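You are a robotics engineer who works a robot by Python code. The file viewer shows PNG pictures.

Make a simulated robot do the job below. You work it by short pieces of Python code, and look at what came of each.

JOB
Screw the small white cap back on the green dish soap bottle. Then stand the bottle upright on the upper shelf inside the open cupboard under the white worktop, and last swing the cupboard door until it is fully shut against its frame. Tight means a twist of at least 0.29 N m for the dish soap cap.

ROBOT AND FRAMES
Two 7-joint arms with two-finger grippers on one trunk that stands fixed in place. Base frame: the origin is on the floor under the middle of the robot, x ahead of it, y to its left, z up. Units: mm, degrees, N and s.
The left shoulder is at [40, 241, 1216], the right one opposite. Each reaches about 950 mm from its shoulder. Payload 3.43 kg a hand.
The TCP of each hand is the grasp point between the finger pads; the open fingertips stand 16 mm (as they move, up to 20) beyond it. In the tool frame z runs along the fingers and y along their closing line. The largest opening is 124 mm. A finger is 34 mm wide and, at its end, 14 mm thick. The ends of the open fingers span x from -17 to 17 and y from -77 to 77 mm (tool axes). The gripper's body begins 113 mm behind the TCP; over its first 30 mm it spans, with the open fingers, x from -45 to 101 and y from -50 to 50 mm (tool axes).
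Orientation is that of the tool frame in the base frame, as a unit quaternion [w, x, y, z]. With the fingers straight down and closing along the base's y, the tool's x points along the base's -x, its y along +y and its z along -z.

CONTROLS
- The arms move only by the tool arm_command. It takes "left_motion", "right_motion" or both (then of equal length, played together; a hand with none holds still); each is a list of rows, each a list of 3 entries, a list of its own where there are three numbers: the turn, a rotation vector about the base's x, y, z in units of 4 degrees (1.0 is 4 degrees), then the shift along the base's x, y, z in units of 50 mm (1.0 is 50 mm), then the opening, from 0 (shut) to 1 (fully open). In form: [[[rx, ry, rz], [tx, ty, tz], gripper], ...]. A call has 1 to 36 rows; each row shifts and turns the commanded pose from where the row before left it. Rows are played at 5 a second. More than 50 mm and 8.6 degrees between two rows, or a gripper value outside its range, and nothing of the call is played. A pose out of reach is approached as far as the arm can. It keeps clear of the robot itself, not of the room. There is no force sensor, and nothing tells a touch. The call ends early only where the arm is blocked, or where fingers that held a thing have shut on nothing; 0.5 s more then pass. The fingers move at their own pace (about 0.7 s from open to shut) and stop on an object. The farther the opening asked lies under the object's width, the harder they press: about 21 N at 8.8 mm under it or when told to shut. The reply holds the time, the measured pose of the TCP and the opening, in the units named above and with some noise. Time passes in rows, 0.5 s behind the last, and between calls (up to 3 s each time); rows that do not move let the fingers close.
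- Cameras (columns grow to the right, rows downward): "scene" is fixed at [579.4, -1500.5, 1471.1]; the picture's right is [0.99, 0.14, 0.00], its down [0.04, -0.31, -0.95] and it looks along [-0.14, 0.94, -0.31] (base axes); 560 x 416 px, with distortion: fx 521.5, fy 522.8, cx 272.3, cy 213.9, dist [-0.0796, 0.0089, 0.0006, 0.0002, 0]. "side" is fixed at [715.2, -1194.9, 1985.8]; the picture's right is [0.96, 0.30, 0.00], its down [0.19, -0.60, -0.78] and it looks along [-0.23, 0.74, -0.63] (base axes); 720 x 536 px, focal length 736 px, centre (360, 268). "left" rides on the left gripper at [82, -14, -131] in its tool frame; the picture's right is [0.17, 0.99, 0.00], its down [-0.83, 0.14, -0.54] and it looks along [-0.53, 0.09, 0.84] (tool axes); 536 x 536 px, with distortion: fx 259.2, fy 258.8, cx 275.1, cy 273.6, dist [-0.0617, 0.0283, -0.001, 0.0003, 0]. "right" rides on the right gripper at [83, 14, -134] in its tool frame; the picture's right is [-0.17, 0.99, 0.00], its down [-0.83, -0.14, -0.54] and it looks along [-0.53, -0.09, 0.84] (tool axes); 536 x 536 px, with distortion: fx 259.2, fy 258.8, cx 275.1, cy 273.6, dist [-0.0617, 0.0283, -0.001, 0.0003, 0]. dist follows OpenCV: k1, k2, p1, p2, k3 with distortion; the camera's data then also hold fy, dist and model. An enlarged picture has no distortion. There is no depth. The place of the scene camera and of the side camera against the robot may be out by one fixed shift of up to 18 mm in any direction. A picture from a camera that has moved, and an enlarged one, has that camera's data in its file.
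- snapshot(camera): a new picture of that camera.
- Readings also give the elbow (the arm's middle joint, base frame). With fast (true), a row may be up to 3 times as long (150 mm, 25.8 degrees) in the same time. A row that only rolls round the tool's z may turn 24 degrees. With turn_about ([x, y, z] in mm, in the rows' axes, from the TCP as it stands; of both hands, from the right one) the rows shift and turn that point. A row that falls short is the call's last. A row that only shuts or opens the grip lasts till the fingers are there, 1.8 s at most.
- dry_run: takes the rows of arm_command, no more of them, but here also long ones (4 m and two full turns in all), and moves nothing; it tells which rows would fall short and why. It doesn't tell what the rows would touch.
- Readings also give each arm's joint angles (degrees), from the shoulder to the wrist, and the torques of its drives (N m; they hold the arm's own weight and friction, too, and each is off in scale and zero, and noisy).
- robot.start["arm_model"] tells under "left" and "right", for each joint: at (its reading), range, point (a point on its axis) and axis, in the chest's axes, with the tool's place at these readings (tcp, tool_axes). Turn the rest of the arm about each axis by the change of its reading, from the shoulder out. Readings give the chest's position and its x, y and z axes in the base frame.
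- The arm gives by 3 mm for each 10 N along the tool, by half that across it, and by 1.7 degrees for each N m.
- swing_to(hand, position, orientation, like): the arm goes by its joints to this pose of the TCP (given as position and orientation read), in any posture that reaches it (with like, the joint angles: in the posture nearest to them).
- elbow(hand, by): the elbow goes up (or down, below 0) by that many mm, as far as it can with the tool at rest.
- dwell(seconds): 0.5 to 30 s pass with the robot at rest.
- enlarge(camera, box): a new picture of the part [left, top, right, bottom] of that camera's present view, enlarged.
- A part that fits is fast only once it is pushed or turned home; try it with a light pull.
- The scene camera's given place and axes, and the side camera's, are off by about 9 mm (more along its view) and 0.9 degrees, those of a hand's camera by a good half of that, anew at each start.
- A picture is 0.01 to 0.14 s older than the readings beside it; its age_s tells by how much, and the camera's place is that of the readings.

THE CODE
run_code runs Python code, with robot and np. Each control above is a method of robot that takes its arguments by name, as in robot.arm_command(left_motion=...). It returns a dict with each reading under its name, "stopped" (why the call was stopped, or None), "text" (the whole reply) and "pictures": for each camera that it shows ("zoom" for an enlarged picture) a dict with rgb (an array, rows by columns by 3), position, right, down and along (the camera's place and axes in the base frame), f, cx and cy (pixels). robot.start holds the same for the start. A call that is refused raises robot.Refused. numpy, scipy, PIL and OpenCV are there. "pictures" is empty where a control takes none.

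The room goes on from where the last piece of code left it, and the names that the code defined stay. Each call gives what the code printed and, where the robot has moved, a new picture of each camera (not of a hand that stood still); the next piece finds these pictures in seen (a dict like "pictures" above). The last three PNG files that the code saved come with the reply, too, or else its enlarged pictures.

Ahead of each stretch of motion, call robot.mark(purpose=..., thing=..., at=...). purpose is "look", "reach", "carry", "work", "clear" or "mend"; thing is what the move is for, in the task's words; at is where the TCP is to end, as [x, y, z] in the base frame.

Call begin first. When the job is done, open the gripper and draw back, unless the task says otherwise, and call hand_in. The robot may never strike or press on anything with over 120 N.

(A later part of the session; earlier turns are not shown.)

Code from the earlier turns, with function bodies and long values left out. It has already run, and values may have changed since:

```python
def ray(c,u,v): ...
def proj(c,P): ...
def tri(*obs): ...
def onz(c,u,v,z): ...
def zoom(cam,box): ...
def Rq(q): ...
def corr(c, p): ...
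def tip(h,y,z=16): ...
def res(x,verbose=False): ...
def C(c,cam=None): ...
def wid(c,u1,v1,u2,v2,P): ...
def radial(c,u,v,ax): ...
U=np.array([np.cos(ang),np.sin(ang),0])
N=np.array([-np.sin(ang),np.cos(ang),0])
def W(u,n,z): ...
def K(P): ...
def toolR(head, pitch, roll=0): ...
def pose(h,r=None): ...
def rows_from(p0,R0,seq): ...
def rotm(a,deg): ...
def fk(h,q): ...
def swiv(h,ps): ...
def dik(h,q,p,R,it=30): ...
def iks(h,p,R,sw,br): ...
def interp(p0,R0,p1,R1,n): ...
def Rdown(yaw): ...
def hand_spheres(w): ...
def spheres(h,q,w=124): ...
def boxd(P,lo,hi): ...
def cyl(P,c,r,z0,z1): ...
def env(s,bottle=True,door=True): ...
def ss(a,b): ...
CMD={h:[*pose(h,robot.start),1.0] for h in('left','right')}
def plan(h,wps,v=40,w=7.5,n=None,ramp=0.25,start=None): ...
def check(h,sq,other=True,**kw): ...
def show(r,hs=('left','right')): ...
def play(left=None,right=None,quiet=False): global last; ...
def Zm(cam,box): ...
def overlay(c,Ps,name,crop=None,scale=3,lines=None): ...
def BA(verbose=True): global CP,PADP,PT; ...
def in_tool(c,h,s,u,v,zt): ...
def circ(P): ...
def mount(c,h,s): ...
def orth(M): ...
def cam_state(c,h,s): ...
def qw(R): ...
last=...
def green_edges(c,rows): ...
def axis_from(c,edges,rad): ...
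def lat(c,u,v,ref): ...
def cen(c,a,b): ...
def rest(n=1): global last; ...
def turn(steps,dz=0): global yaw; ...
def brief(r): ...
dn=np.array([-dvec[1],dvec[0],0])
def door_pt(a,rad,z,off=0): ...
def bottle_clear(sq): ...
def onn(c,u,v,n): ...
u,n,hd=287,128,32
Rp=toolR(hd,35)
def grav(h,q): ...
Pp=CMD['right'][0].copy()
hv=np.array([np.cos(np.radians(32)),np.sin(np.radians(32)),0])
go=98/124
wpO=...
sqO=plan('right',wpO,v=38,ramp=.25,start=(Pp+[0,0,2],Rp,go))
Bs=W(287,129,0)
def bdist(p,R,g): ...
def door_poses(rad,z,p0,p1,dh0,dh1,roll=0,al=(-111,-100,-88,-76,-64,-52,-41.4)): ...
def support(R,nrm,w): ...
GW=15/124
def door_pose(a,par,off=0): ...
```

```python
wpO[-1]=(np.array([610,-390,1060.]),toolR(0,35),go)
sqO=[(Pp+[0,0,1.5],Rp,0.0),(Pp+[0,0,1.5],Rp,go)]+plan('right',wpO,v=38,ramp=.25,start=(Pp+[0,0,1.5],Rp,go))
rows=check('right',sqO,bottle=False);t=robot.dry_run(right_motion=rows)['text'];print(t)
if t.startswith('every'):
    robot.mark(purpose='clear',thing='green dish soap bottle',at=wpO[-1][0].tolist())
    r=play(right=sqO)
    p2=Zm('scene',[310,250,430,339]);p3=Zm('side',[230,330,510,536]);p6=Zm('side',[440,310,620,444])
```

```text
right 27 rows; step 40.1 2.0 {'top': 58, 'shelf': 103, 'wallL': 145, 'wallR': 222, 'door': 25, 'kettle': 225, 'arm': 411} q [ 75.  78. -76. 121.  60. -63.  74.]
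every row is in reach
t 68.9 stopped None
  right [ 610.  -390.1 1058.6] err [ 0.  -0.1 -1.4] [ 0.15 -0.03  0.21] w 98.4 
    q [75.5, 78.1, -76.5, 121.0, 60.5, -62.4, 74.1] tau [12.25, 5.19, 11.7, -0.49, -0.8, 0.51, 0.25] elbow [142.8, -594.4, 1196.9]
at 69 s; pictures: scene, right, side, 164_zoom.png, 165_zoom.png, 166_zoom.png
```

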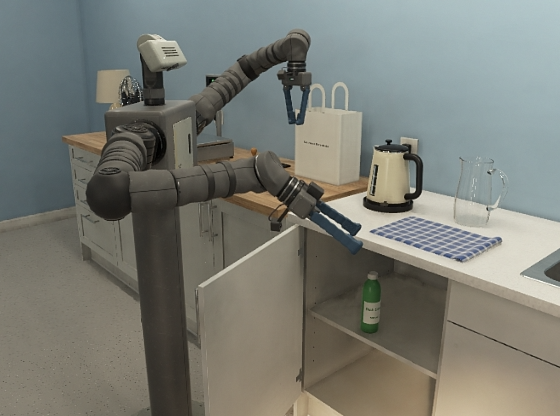

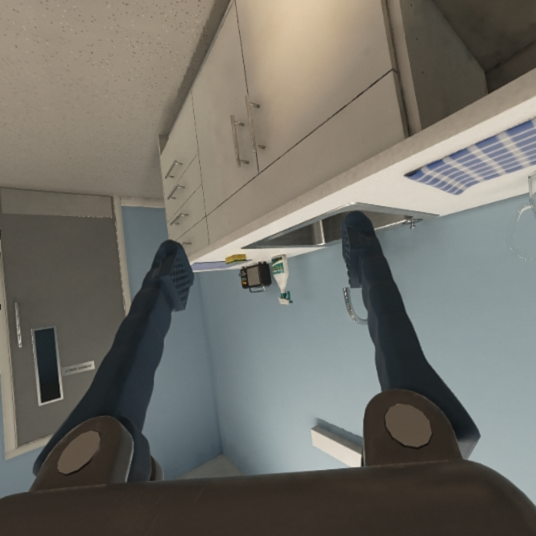

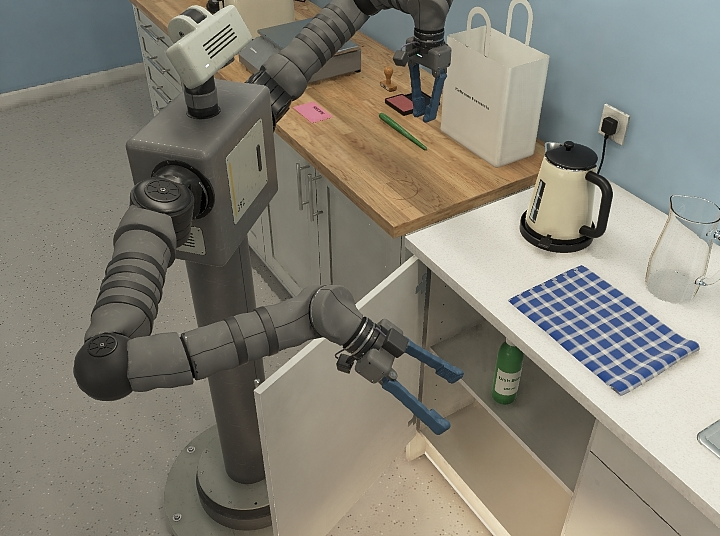

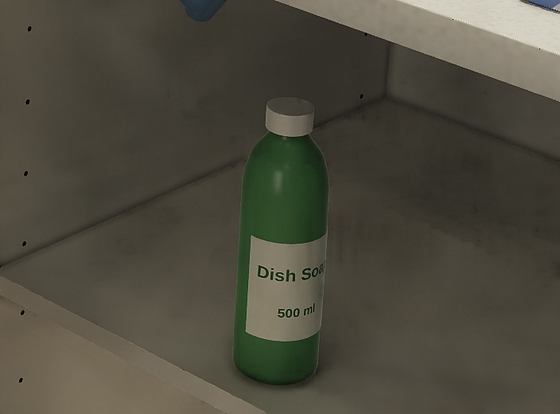

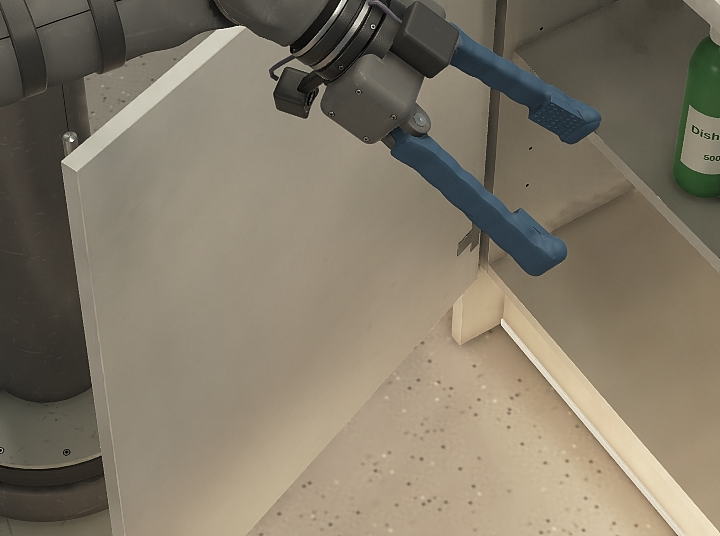

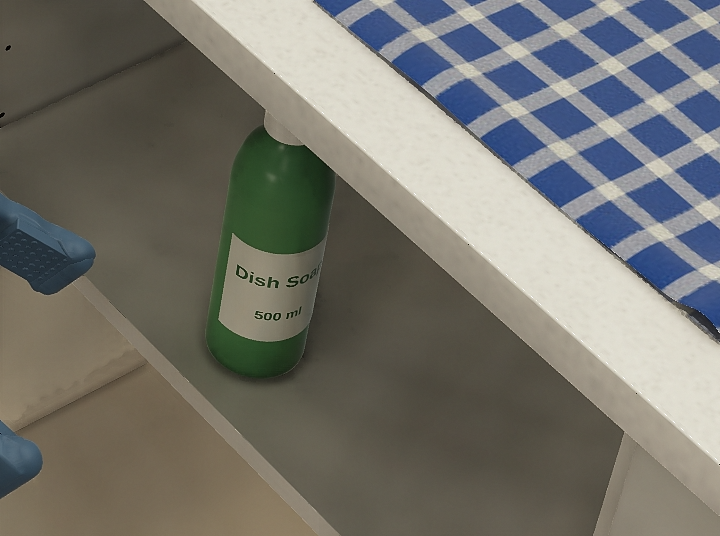

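```python
def try_door(par,mid):
    d0=door_pose(-111.2,par,14)
    wp=[(np.array([350,95,1085.]),toolR(22,88),GW),(d0[0]-dn*18+[0,0,115]+mid,toolR(-8,78),GW),d0]
    sqA=plan('left',wp,v=38,ramp=.25)
    nrow=30;t=(np.arange(nrow)+.5)/nrow;vel=np.minimum(1,np.minimum(t/0.25+.1,(1-t)/0.45+.05));s=np.cumsum(vel)/vel.sum()
    a0=-111.2-np.degrees(14/par[0]);sqP=[door_pose(a0+(-43.0-a0)*x,par) for x in s]
    check('left',sqA,bottle=False);check('left',sqA+sqP+[door_pose(-40.5,par)],bottle=False,door=False)
    print(robot.dry_run(left_motion=rows_from(*CMD['left'][:2],sqA+sqP[2::3]+[door_pose(-40,par)]))['text'])
    return sqA,sqP
par=(340,790,785,65,43,0,-18)
sqA,sqP=try_door(par,np.array([0,0,0]))
print(np.array([a[0] for a in sqA]).round().T)
print([round(float(np.linalg.norm(a[0]-b[0])),1) for a,b in zip(sqP,[sqA[-1]]+sqP)])
```

```text
left 21 rows; step 41.0 5.6 {'top': 194, 'shelf': 417, 'wallL': 249, 'wallR': 558, 'door': 8, 'kettle': 225, 'arm': 227} q [  96.  -12. -132.  128. -161.   83.  -68.]
left 52 rows; step 41.0 5.6 {'top': 29, 'shelf': 243, 'wallL': 227, 'wallR': 190, 'kettle': 225, 'arm': 185} q [  81.  -17. -134.   48. -142.   80.  -84.]
every row is in reach
[[ 419.  416.  412.  406.  397.  387.  375.  363.  349.  333.  317.  302.  289.  280.  274.  275.  279.  284.  288.  290.  291.]
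 [ 267.  260.  247.  229.  205.  178.  150.  121.   92.   63.   34.    6.  -18.  -38.  -53.  -61.  -63.  -63.  -63.  -62.  -62.]
 [1228. 1221. 1210. 1195. 1175. 1152. 1129. 1106. 1083. 1059. 1035. 1010.  983.  954.  922.  888.  856.  830.  812.  801.  797.]]
[28.3, 29.2, 30.7, 11.7, 14.4, 17.2, 19.9, 20.6, 20.6, 20.6, 20.6, 20.6, 20.5, 20.5, 20.5, 20.5, 20.5, 20.0, 18.5, 17.0, 15.5, 13.9, 12.4, 10.9, 9.4, 7.9, 6.3, 4.8, 3.3, 1.8]
at 69 s; pictures: scene, side
```

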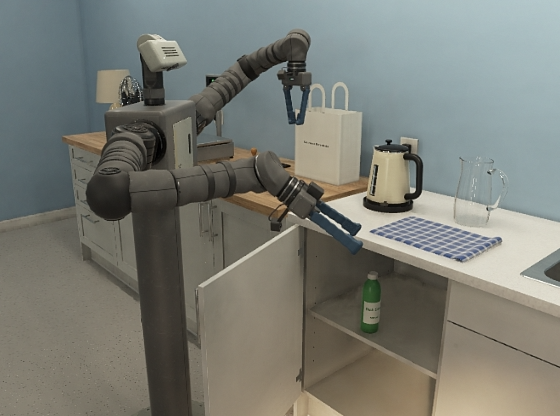

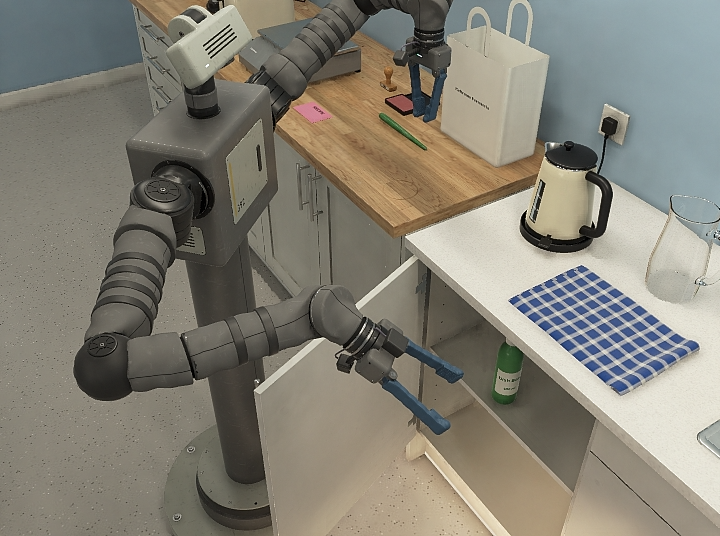

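```python
def support(R,nrm,w):
    c=np.array([[sx*10,sy*(w/2+7),12.5] for sx in(-1,1) for sy in(-1,1)])@R.T;m=R@np.array([-10,0,12.5])
    return m+((c@nrm).max()+7-m@nrm)*nrm
sqA,sqP=try_door(par,np.array([0,0,0]))
print([round(float(np.linalg.norm(a[0]-b[0])),1) for a,b in zip(sqP,[sqA[-1]]+sqP)])
t=robot.dry_run(left_motion=rows_from(*CMD['left'][:2],sqA+sqP[2::3]+[door_pose(-40,par)]))['text']
if t.startswith('every'):
    robot.mark(purpose='reach',thing='cupboard door',at=sqA[-1][0].tolist())
    r=play(left=sqA)
    t=robot.dry_run(left_motion=rows_from(*CMD['left'][:2],sqP))['text'];print(t)
    if not r['stopped'] and t.startswith('every') and np.linalg.norm(pose('left')[0]-CMD['left'][0])<4:
        robot.mark(purpose='work',thing='cupboard door',at=door_pose(-41.45,par)[0].tolist())
        r=play(left=sqP)
        u1=Zm('scene',[380,250,500,339]);u2=Zm('side',[520,380,680,499]);u3=Zm('right',[340,20,480,160])
```

```text
left 22 rows; step 40.1 5.7 {'top': 194, 'shelf': 428, 'wallL': 248, 'wallR': 561, 'door': 8, 'kettle': 224, 'arm': 212} q [  96.  -15. -132.  126. -159.   82.  -67.]
left 53 rows; step 40.1 5.7 {'top': 29, 'shelf': 243, 'wallL': 228, 'wallR': 203, 'kettle': 224, 'arm': 197} q [  83.  -15. -135.   54. -142.   81.  -80.]
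every row is in reach
[3.5, 6.0, 8.6, 11.2, 13.8, 16.4, 19.1, 19.7, 19.7, 19.7, 19.7, 19.7, 19.7, 19.7, 19.7, 19.7, 19.7, 19.2, 17.7, 16.3, 14.8, 13.4, 11.9, 10.5, 9.0, 7.5, 6.1, 4.6, 3.2, 1.7]
t 73.7 stopped None
  left [284.1 -72.8 798.5] err [-1.41  3.05  1.4 ] [-0.15  0.01  0.04] w 15.4 
    q [95.5, -14.2, -131.3, 126.7, -159.6, 83.0, -67.7] tau [14.76, 1.43, 6.18, 1.48, -0.38, 0.33, -0.22] elbow [391.6, 127.1, 1228.5]
every row is in reach
t 80.1 stopped None
  left [667.  -18.6 788.1] err [-1.42  1.08  1.64] [-0.01  0.   -0.03] w 15.4 
    q [83.8, -14.4, -134.4, 58.2, -143.8, 81.3, -79.0] tau [23.24, -0.57, 5.35, -4.15, -0.6, 0.2, -0.31] elbow [385.2, 132.7, 1156.9]
at 80 s; pictures: scene, left, side, 175_zoom.png, 176_zoom.png, 177_zoom.png
```

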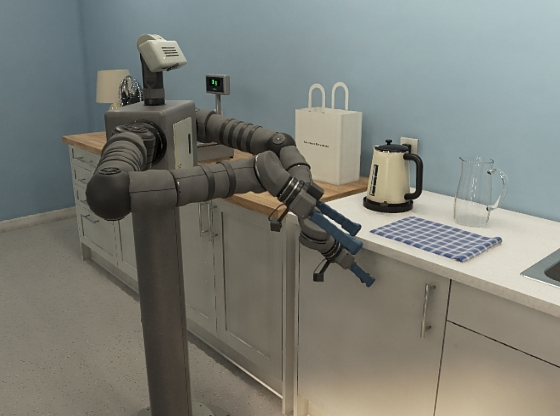

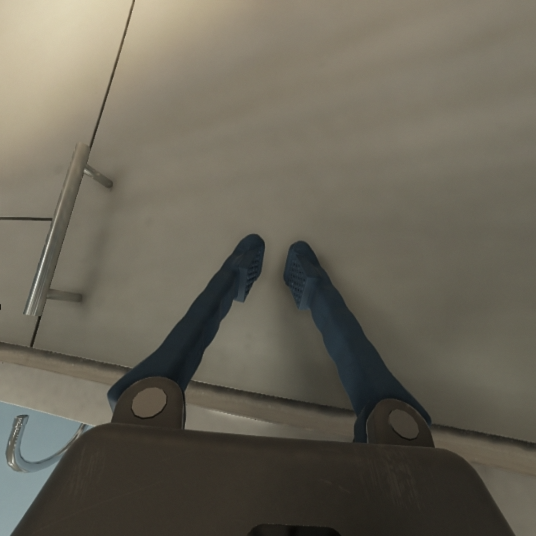

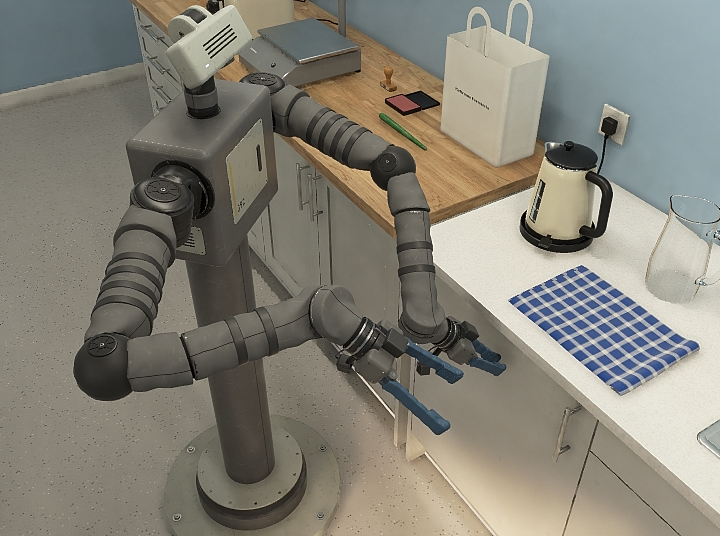

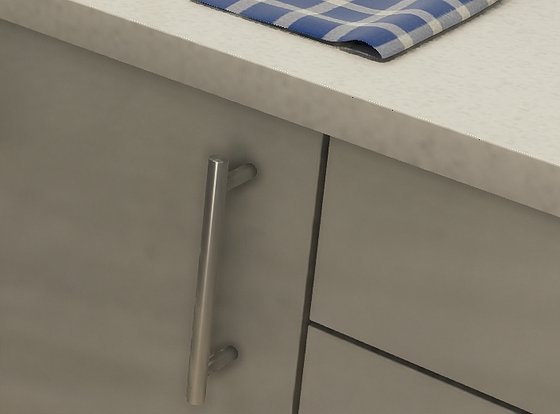

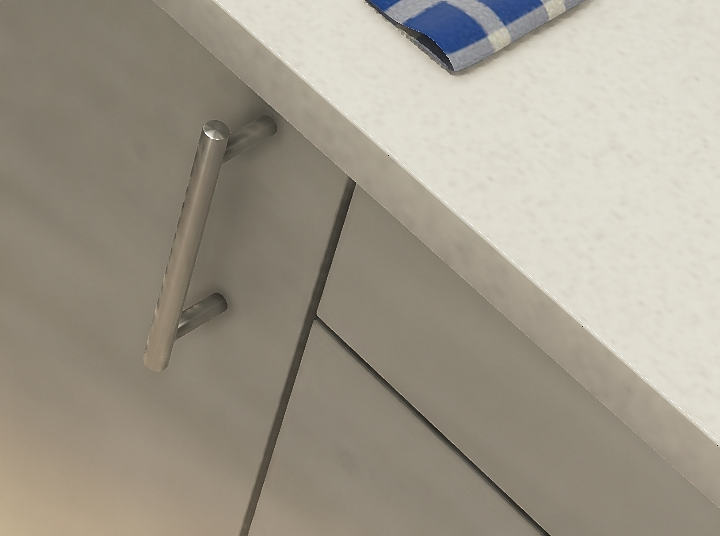

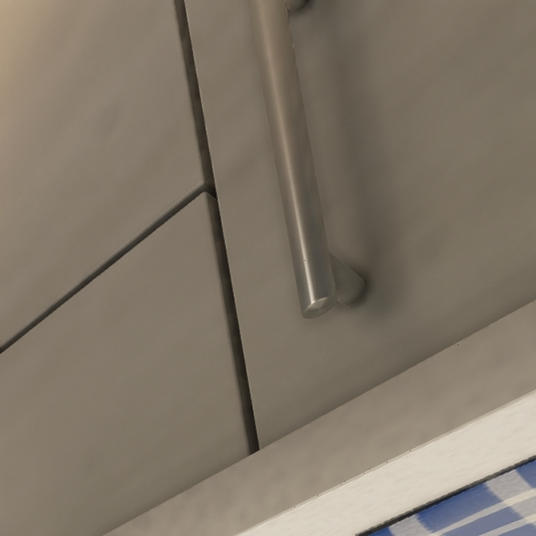

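```python
u4=Zm('left',[0,100,160,260])
P,e=tri((C(u1),217,159),(C(u2),215,129),(C(u3),317,308));print('handle',K(P),e)
P,e=tri((C(u1),310,320),(C(u2),317,315),(C(u3),205,191));print('neighbour drawer corner',K(P),e)
for c,a,b in [(u1,(302.5,320),(310,320)),(u2,(308,313),(317,315)),(u3,(216,191),(205,191))]:
    print([onn(c,*a,K(P)[1]),onn(c,*b,K(P)[1])])
p,R=pose('left');print('tip',K(p+support(R,N,15)))
```

```text
handle [576.09  -0.59 840.24] [1.38 1.08 0.69]
neighbour drawer corner [625.56  40.09 736.16] [0.95 0.26 0.72]
[array([620.1 ,  40.09, 733.01]), array([625.03,  40.09, 735.1 ])]
[array([621.03,  40.09, 732.89]), array([625.7 ,  40.09, 736.6 ])]
[array([621.11,  40.09, 740.66]), array([625.64,  40.09, 737.01])]
tip [368.1   24.06 786.75]
at 80 s; pictures: 179_zoom.png
```

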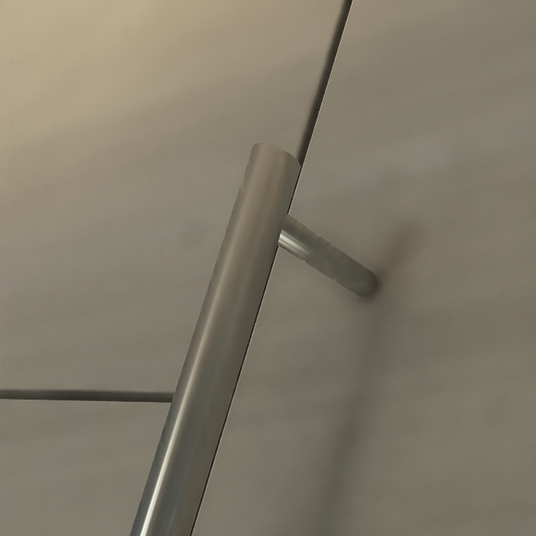

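```python
Pd,Rd,_=CMD['left'];tau0=np.array(last['left_joint torques'])
robot.mark(purpose='work',thing='cupboard door',at=(Pd+16*N).tolist())
r=play(left=[(Pd+d*N,Rd,GW) for d in(3,7,10.5,13,15,16)])
def force(h,dt):
    p,R,ps,ax=fk(h,last[h+'_joint angles']);J=np.cross(ax,(p-ps)/1000);w=1/np.array([.5,.5,.3,.3,.1,.1,.05])
    F=np.linalg.lstsq(J*w[:,None],dt*w,rcond=None)[0];return np.array([F@U,F@N,F[2]])
print(force('left',np.array(r['left_joint torques'])-tau0),(pose('left')[0]-CMD['left'][0])@N)
v1=Zm('scene',[380,250,500,339]);v2=Zm('side',[520,380,680,499]);v3=Zm('right',[340,20,480,160])
```

```text
t 81.9 stopped None
  left [677.6  -6.2 787.5] err [-1.41  1.49  1.04] [-0.01  0.   -0.03] w 15.4 
    q [83.8, -13.1, -134.4, 57.6, -143.6, 79.8, -79.6] tau [23.64, -1.1, 5.09, -3.38, -0.54, 0.16, -0.36] elbow [386.3, 138.5, 1157.2]
[-0.32 -0.81  0.28] 0.18212838512841517
at 82 s; pictures: scene, left, side, 181_zoom.png, 182_zoom.png, 183_zoom.png
```

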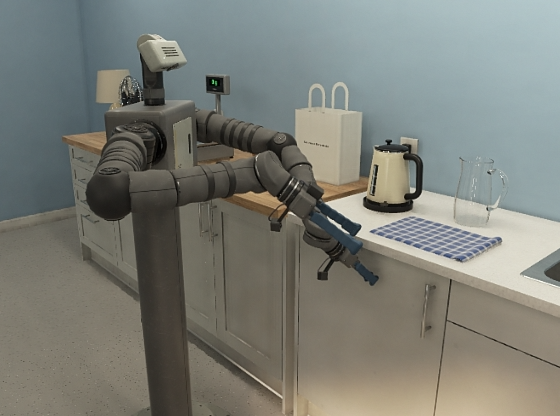

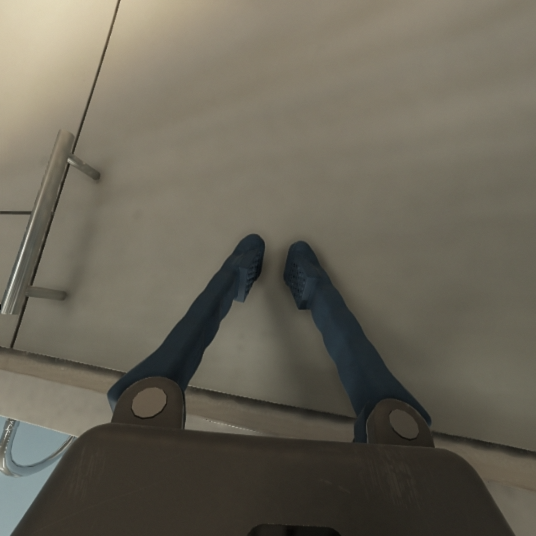

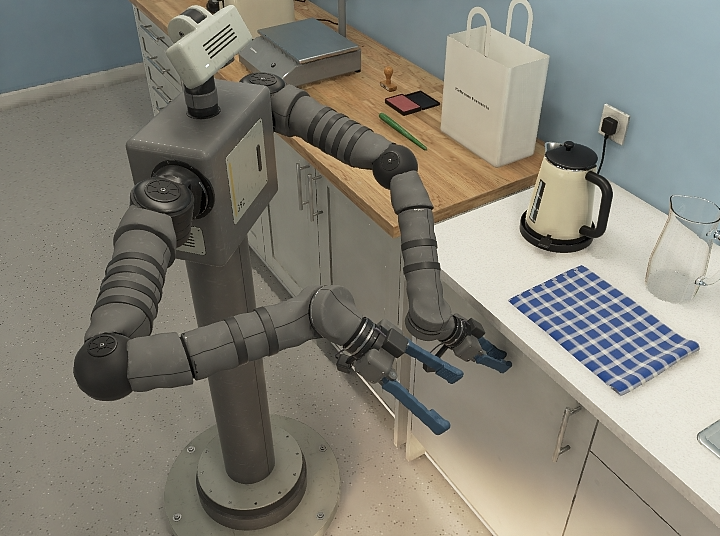

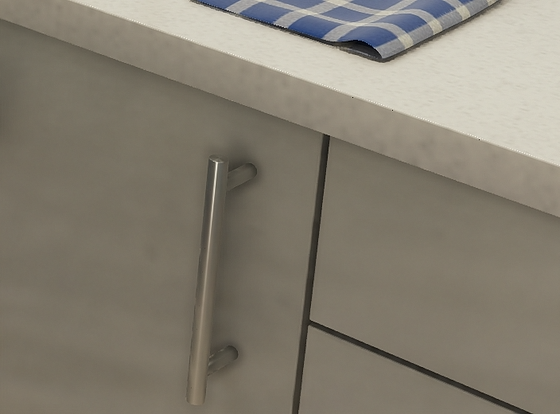

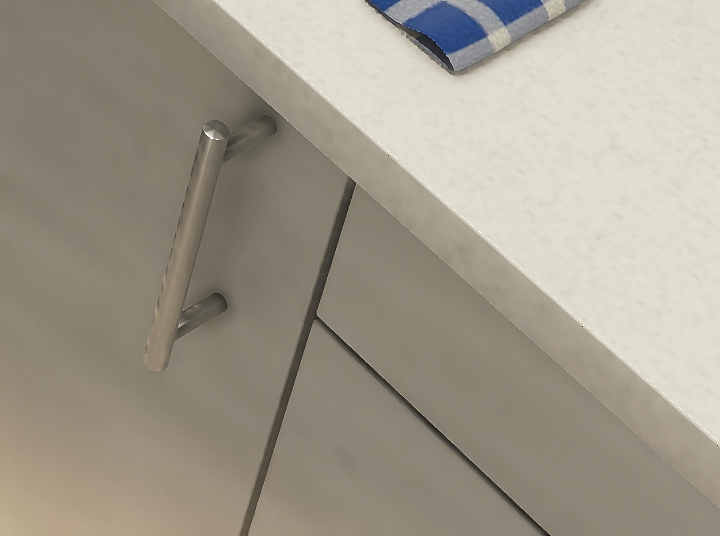

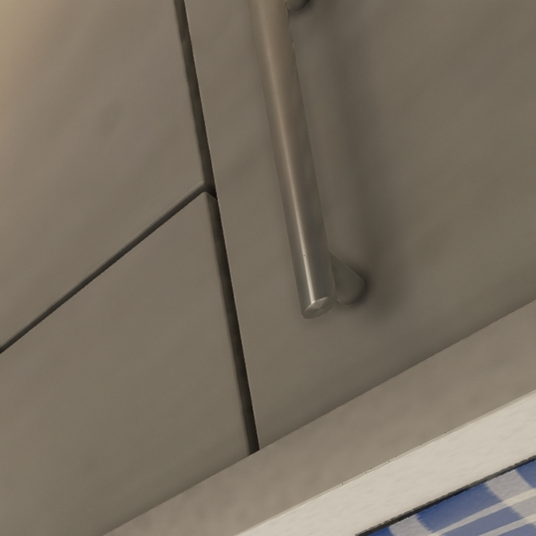

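```python
tau0=np.array(last['left_joint torques'])
robot.mark(purpose='work',thing='cupboard door',at=(Pd+20*N).tolist())
r=play(left=[(Pd+d*N,Rd,GW) for d in(18.2,20)])
print(force('left',np.array(r['left_joint torques'])-tau0),(pose('left')[0]-CMD['left'][0])@N,env(spheres('left',r['left_joint angles'],15),False,False))
v2=Zm('side',[520,380,680,499]);v4=Zm('left',[210,200,340,330])
```

```text
t 82.4 stopped None
  left [678.8  -4.7 786.6] err [-2.86 -0.01  0.14] [-0.07 -0.01 -0.18] w 15.4 
    q [83.7, -12.9, -134.3, 57.5, -143.6, 79.6, -79.7] tau [25.25, 0.71, 4.88, -4.32, -0.76, 0.3, -0.24] elbow [390.4, 138.9, 1158.3]
[0.09 1.91 0.97] -1.8992116433618675 {'top': 22, 'shelf': 242, 'wallL': 223, 'wallR': 206, 'kettle': 247}
at 82 s; pictures: scene, side, 186_zoom.png, 187_zoom.png
```

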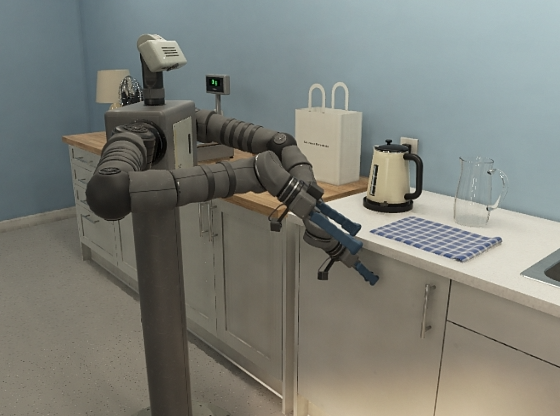

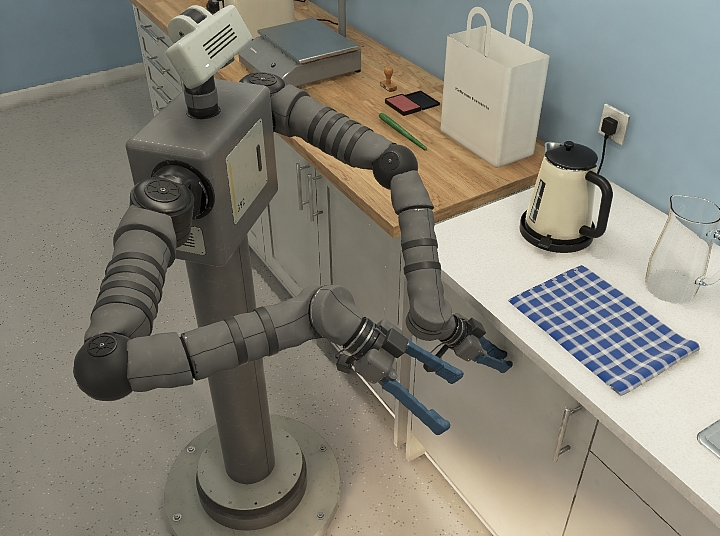

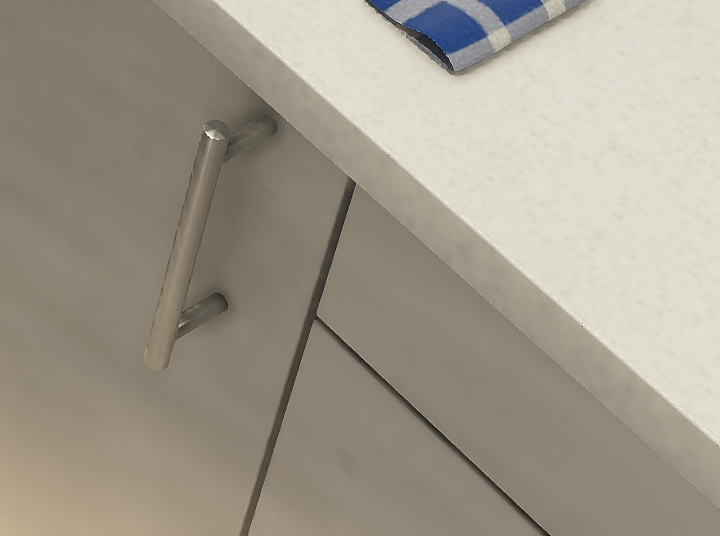

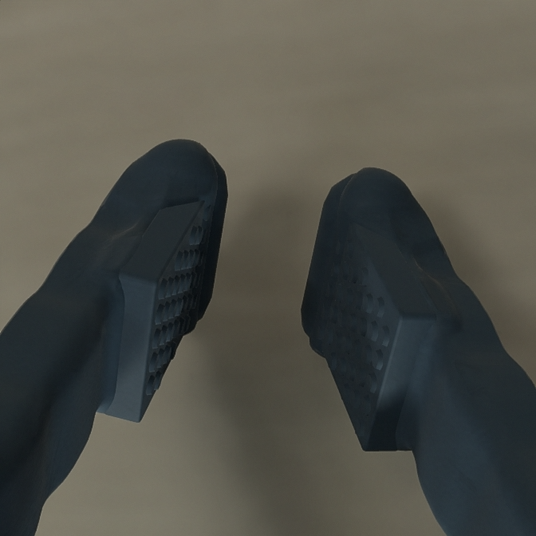

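```python
v5=Zm('left',[70,20,130,80])
im=np.array(v5['rgb']).astype(float).mean(2)
for v in (150,270,390):
    row=im[v-1:v+2].mean(0);i=row.argmin();thr=(row.min()+np.median(row))/2;idx=np.where(row<thr)[0]
    print('gap seen from the hinge side',onn(v5,idx.min()-.5,v,41)[0]-onn(v5,idx.max()+.5,v,41)[0])
Pe=CMD['left'][0]
sq=plan('left',[(Pe-70*N+[0,0,12],Rd,0.35),(Pe-190*N-60*U+[0,0,110],toolR(15,52),1.0)],v=30,ramp=.3)
rows=check('left',sq,bottle=False,door=False);t=robot.dry_run(left_motion=rows)['text'];print(t)
if t.startswith('every'):
    robot.mark(purpose='clear',thing='cupboard door',at=sq[-1][0].tolist())
    r=play(left=sq)
    w1=Zm('scene',[280,200,500,363]);w2=Zm('side',[520,380,680,499])
```

```text
gap seen from the hinge side 4.982255678022057
gap seen from the hinge side 4.731088384123382
gap seen from the hinge side 4.126542721517126
left 12 rows; step 28.9 2.8 {'top': 24, 'shelf': 243, 'wallL': 224, 'wallR': 202, 'kettle': 249, 'arm': 156} q [ 103.  -14. -122.   94. -139.   90.  -76.]
every row is in reach
t 85.3 stopped None
  left [ 508.9 -106.7  897. ] err [-2.01  0.68  0.54] [ 0.16 -0.13  0.12] w 122.3 
    q [103.2, -13.6, -122.4, 94.7, -139.4, 90.7, -75.9] tau [20.6, 4.0, 7.51, -2.77, -0.53, 0.18, -0.15] elbow [384.1, 132.7, 1281.2]
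at 85 s; pictures: scene, left, side, 189_zoom.png, 192_zoom.png, 193_zoom.png
```

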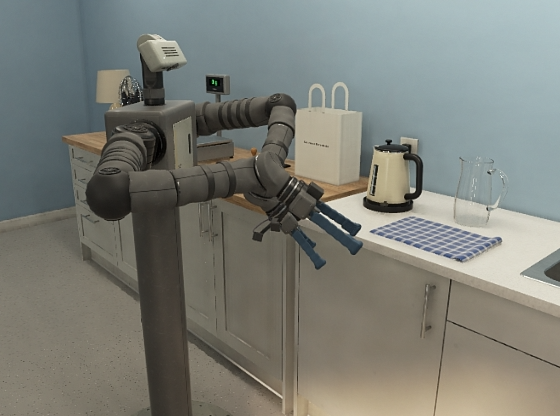

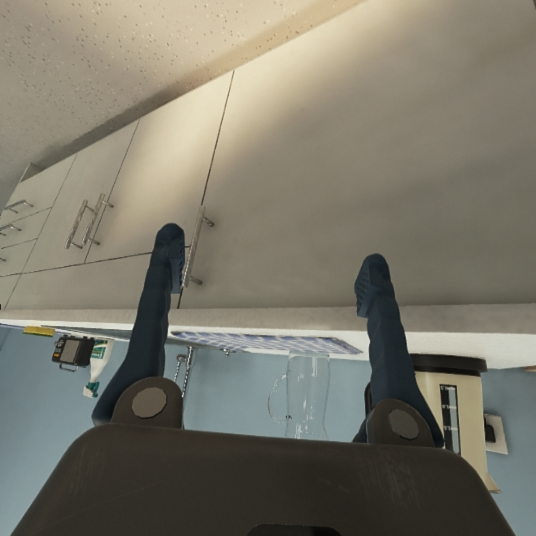

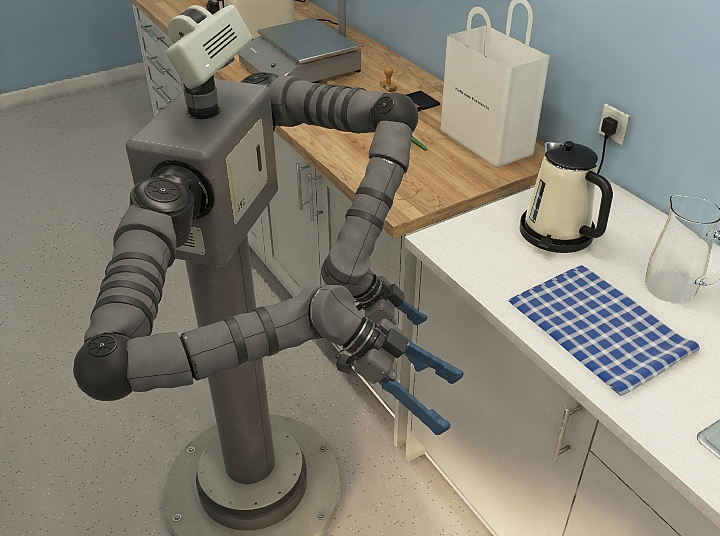

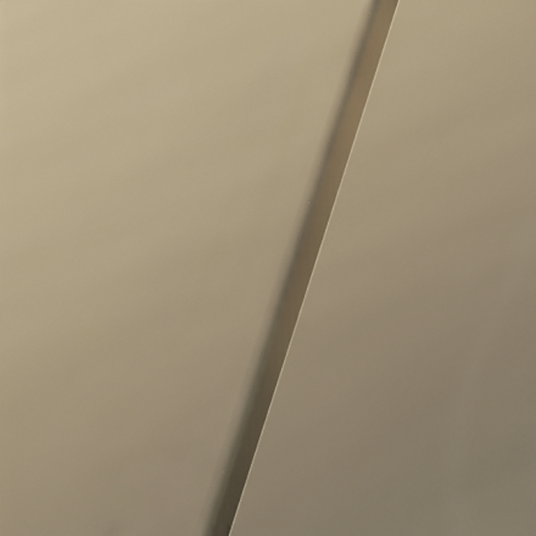

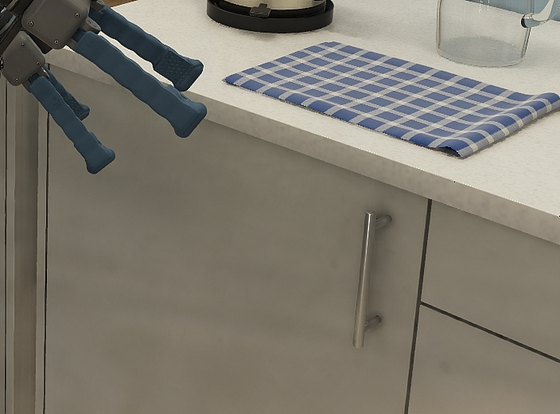

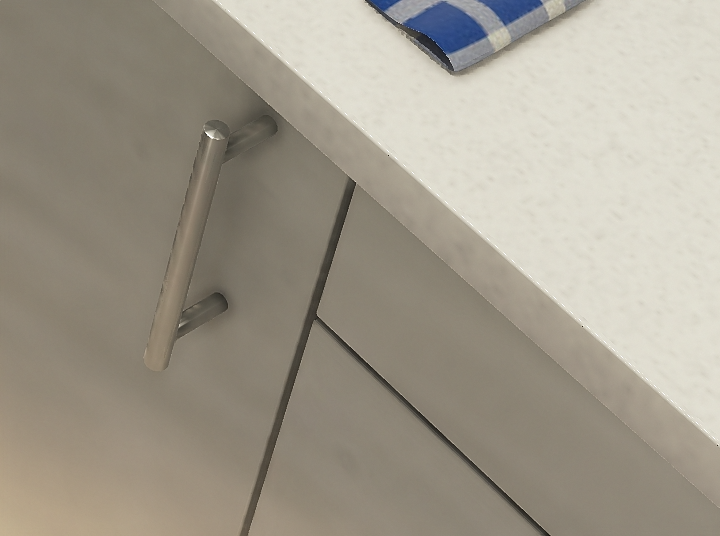

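Request:
hand_in()

```text
Handed in.
```

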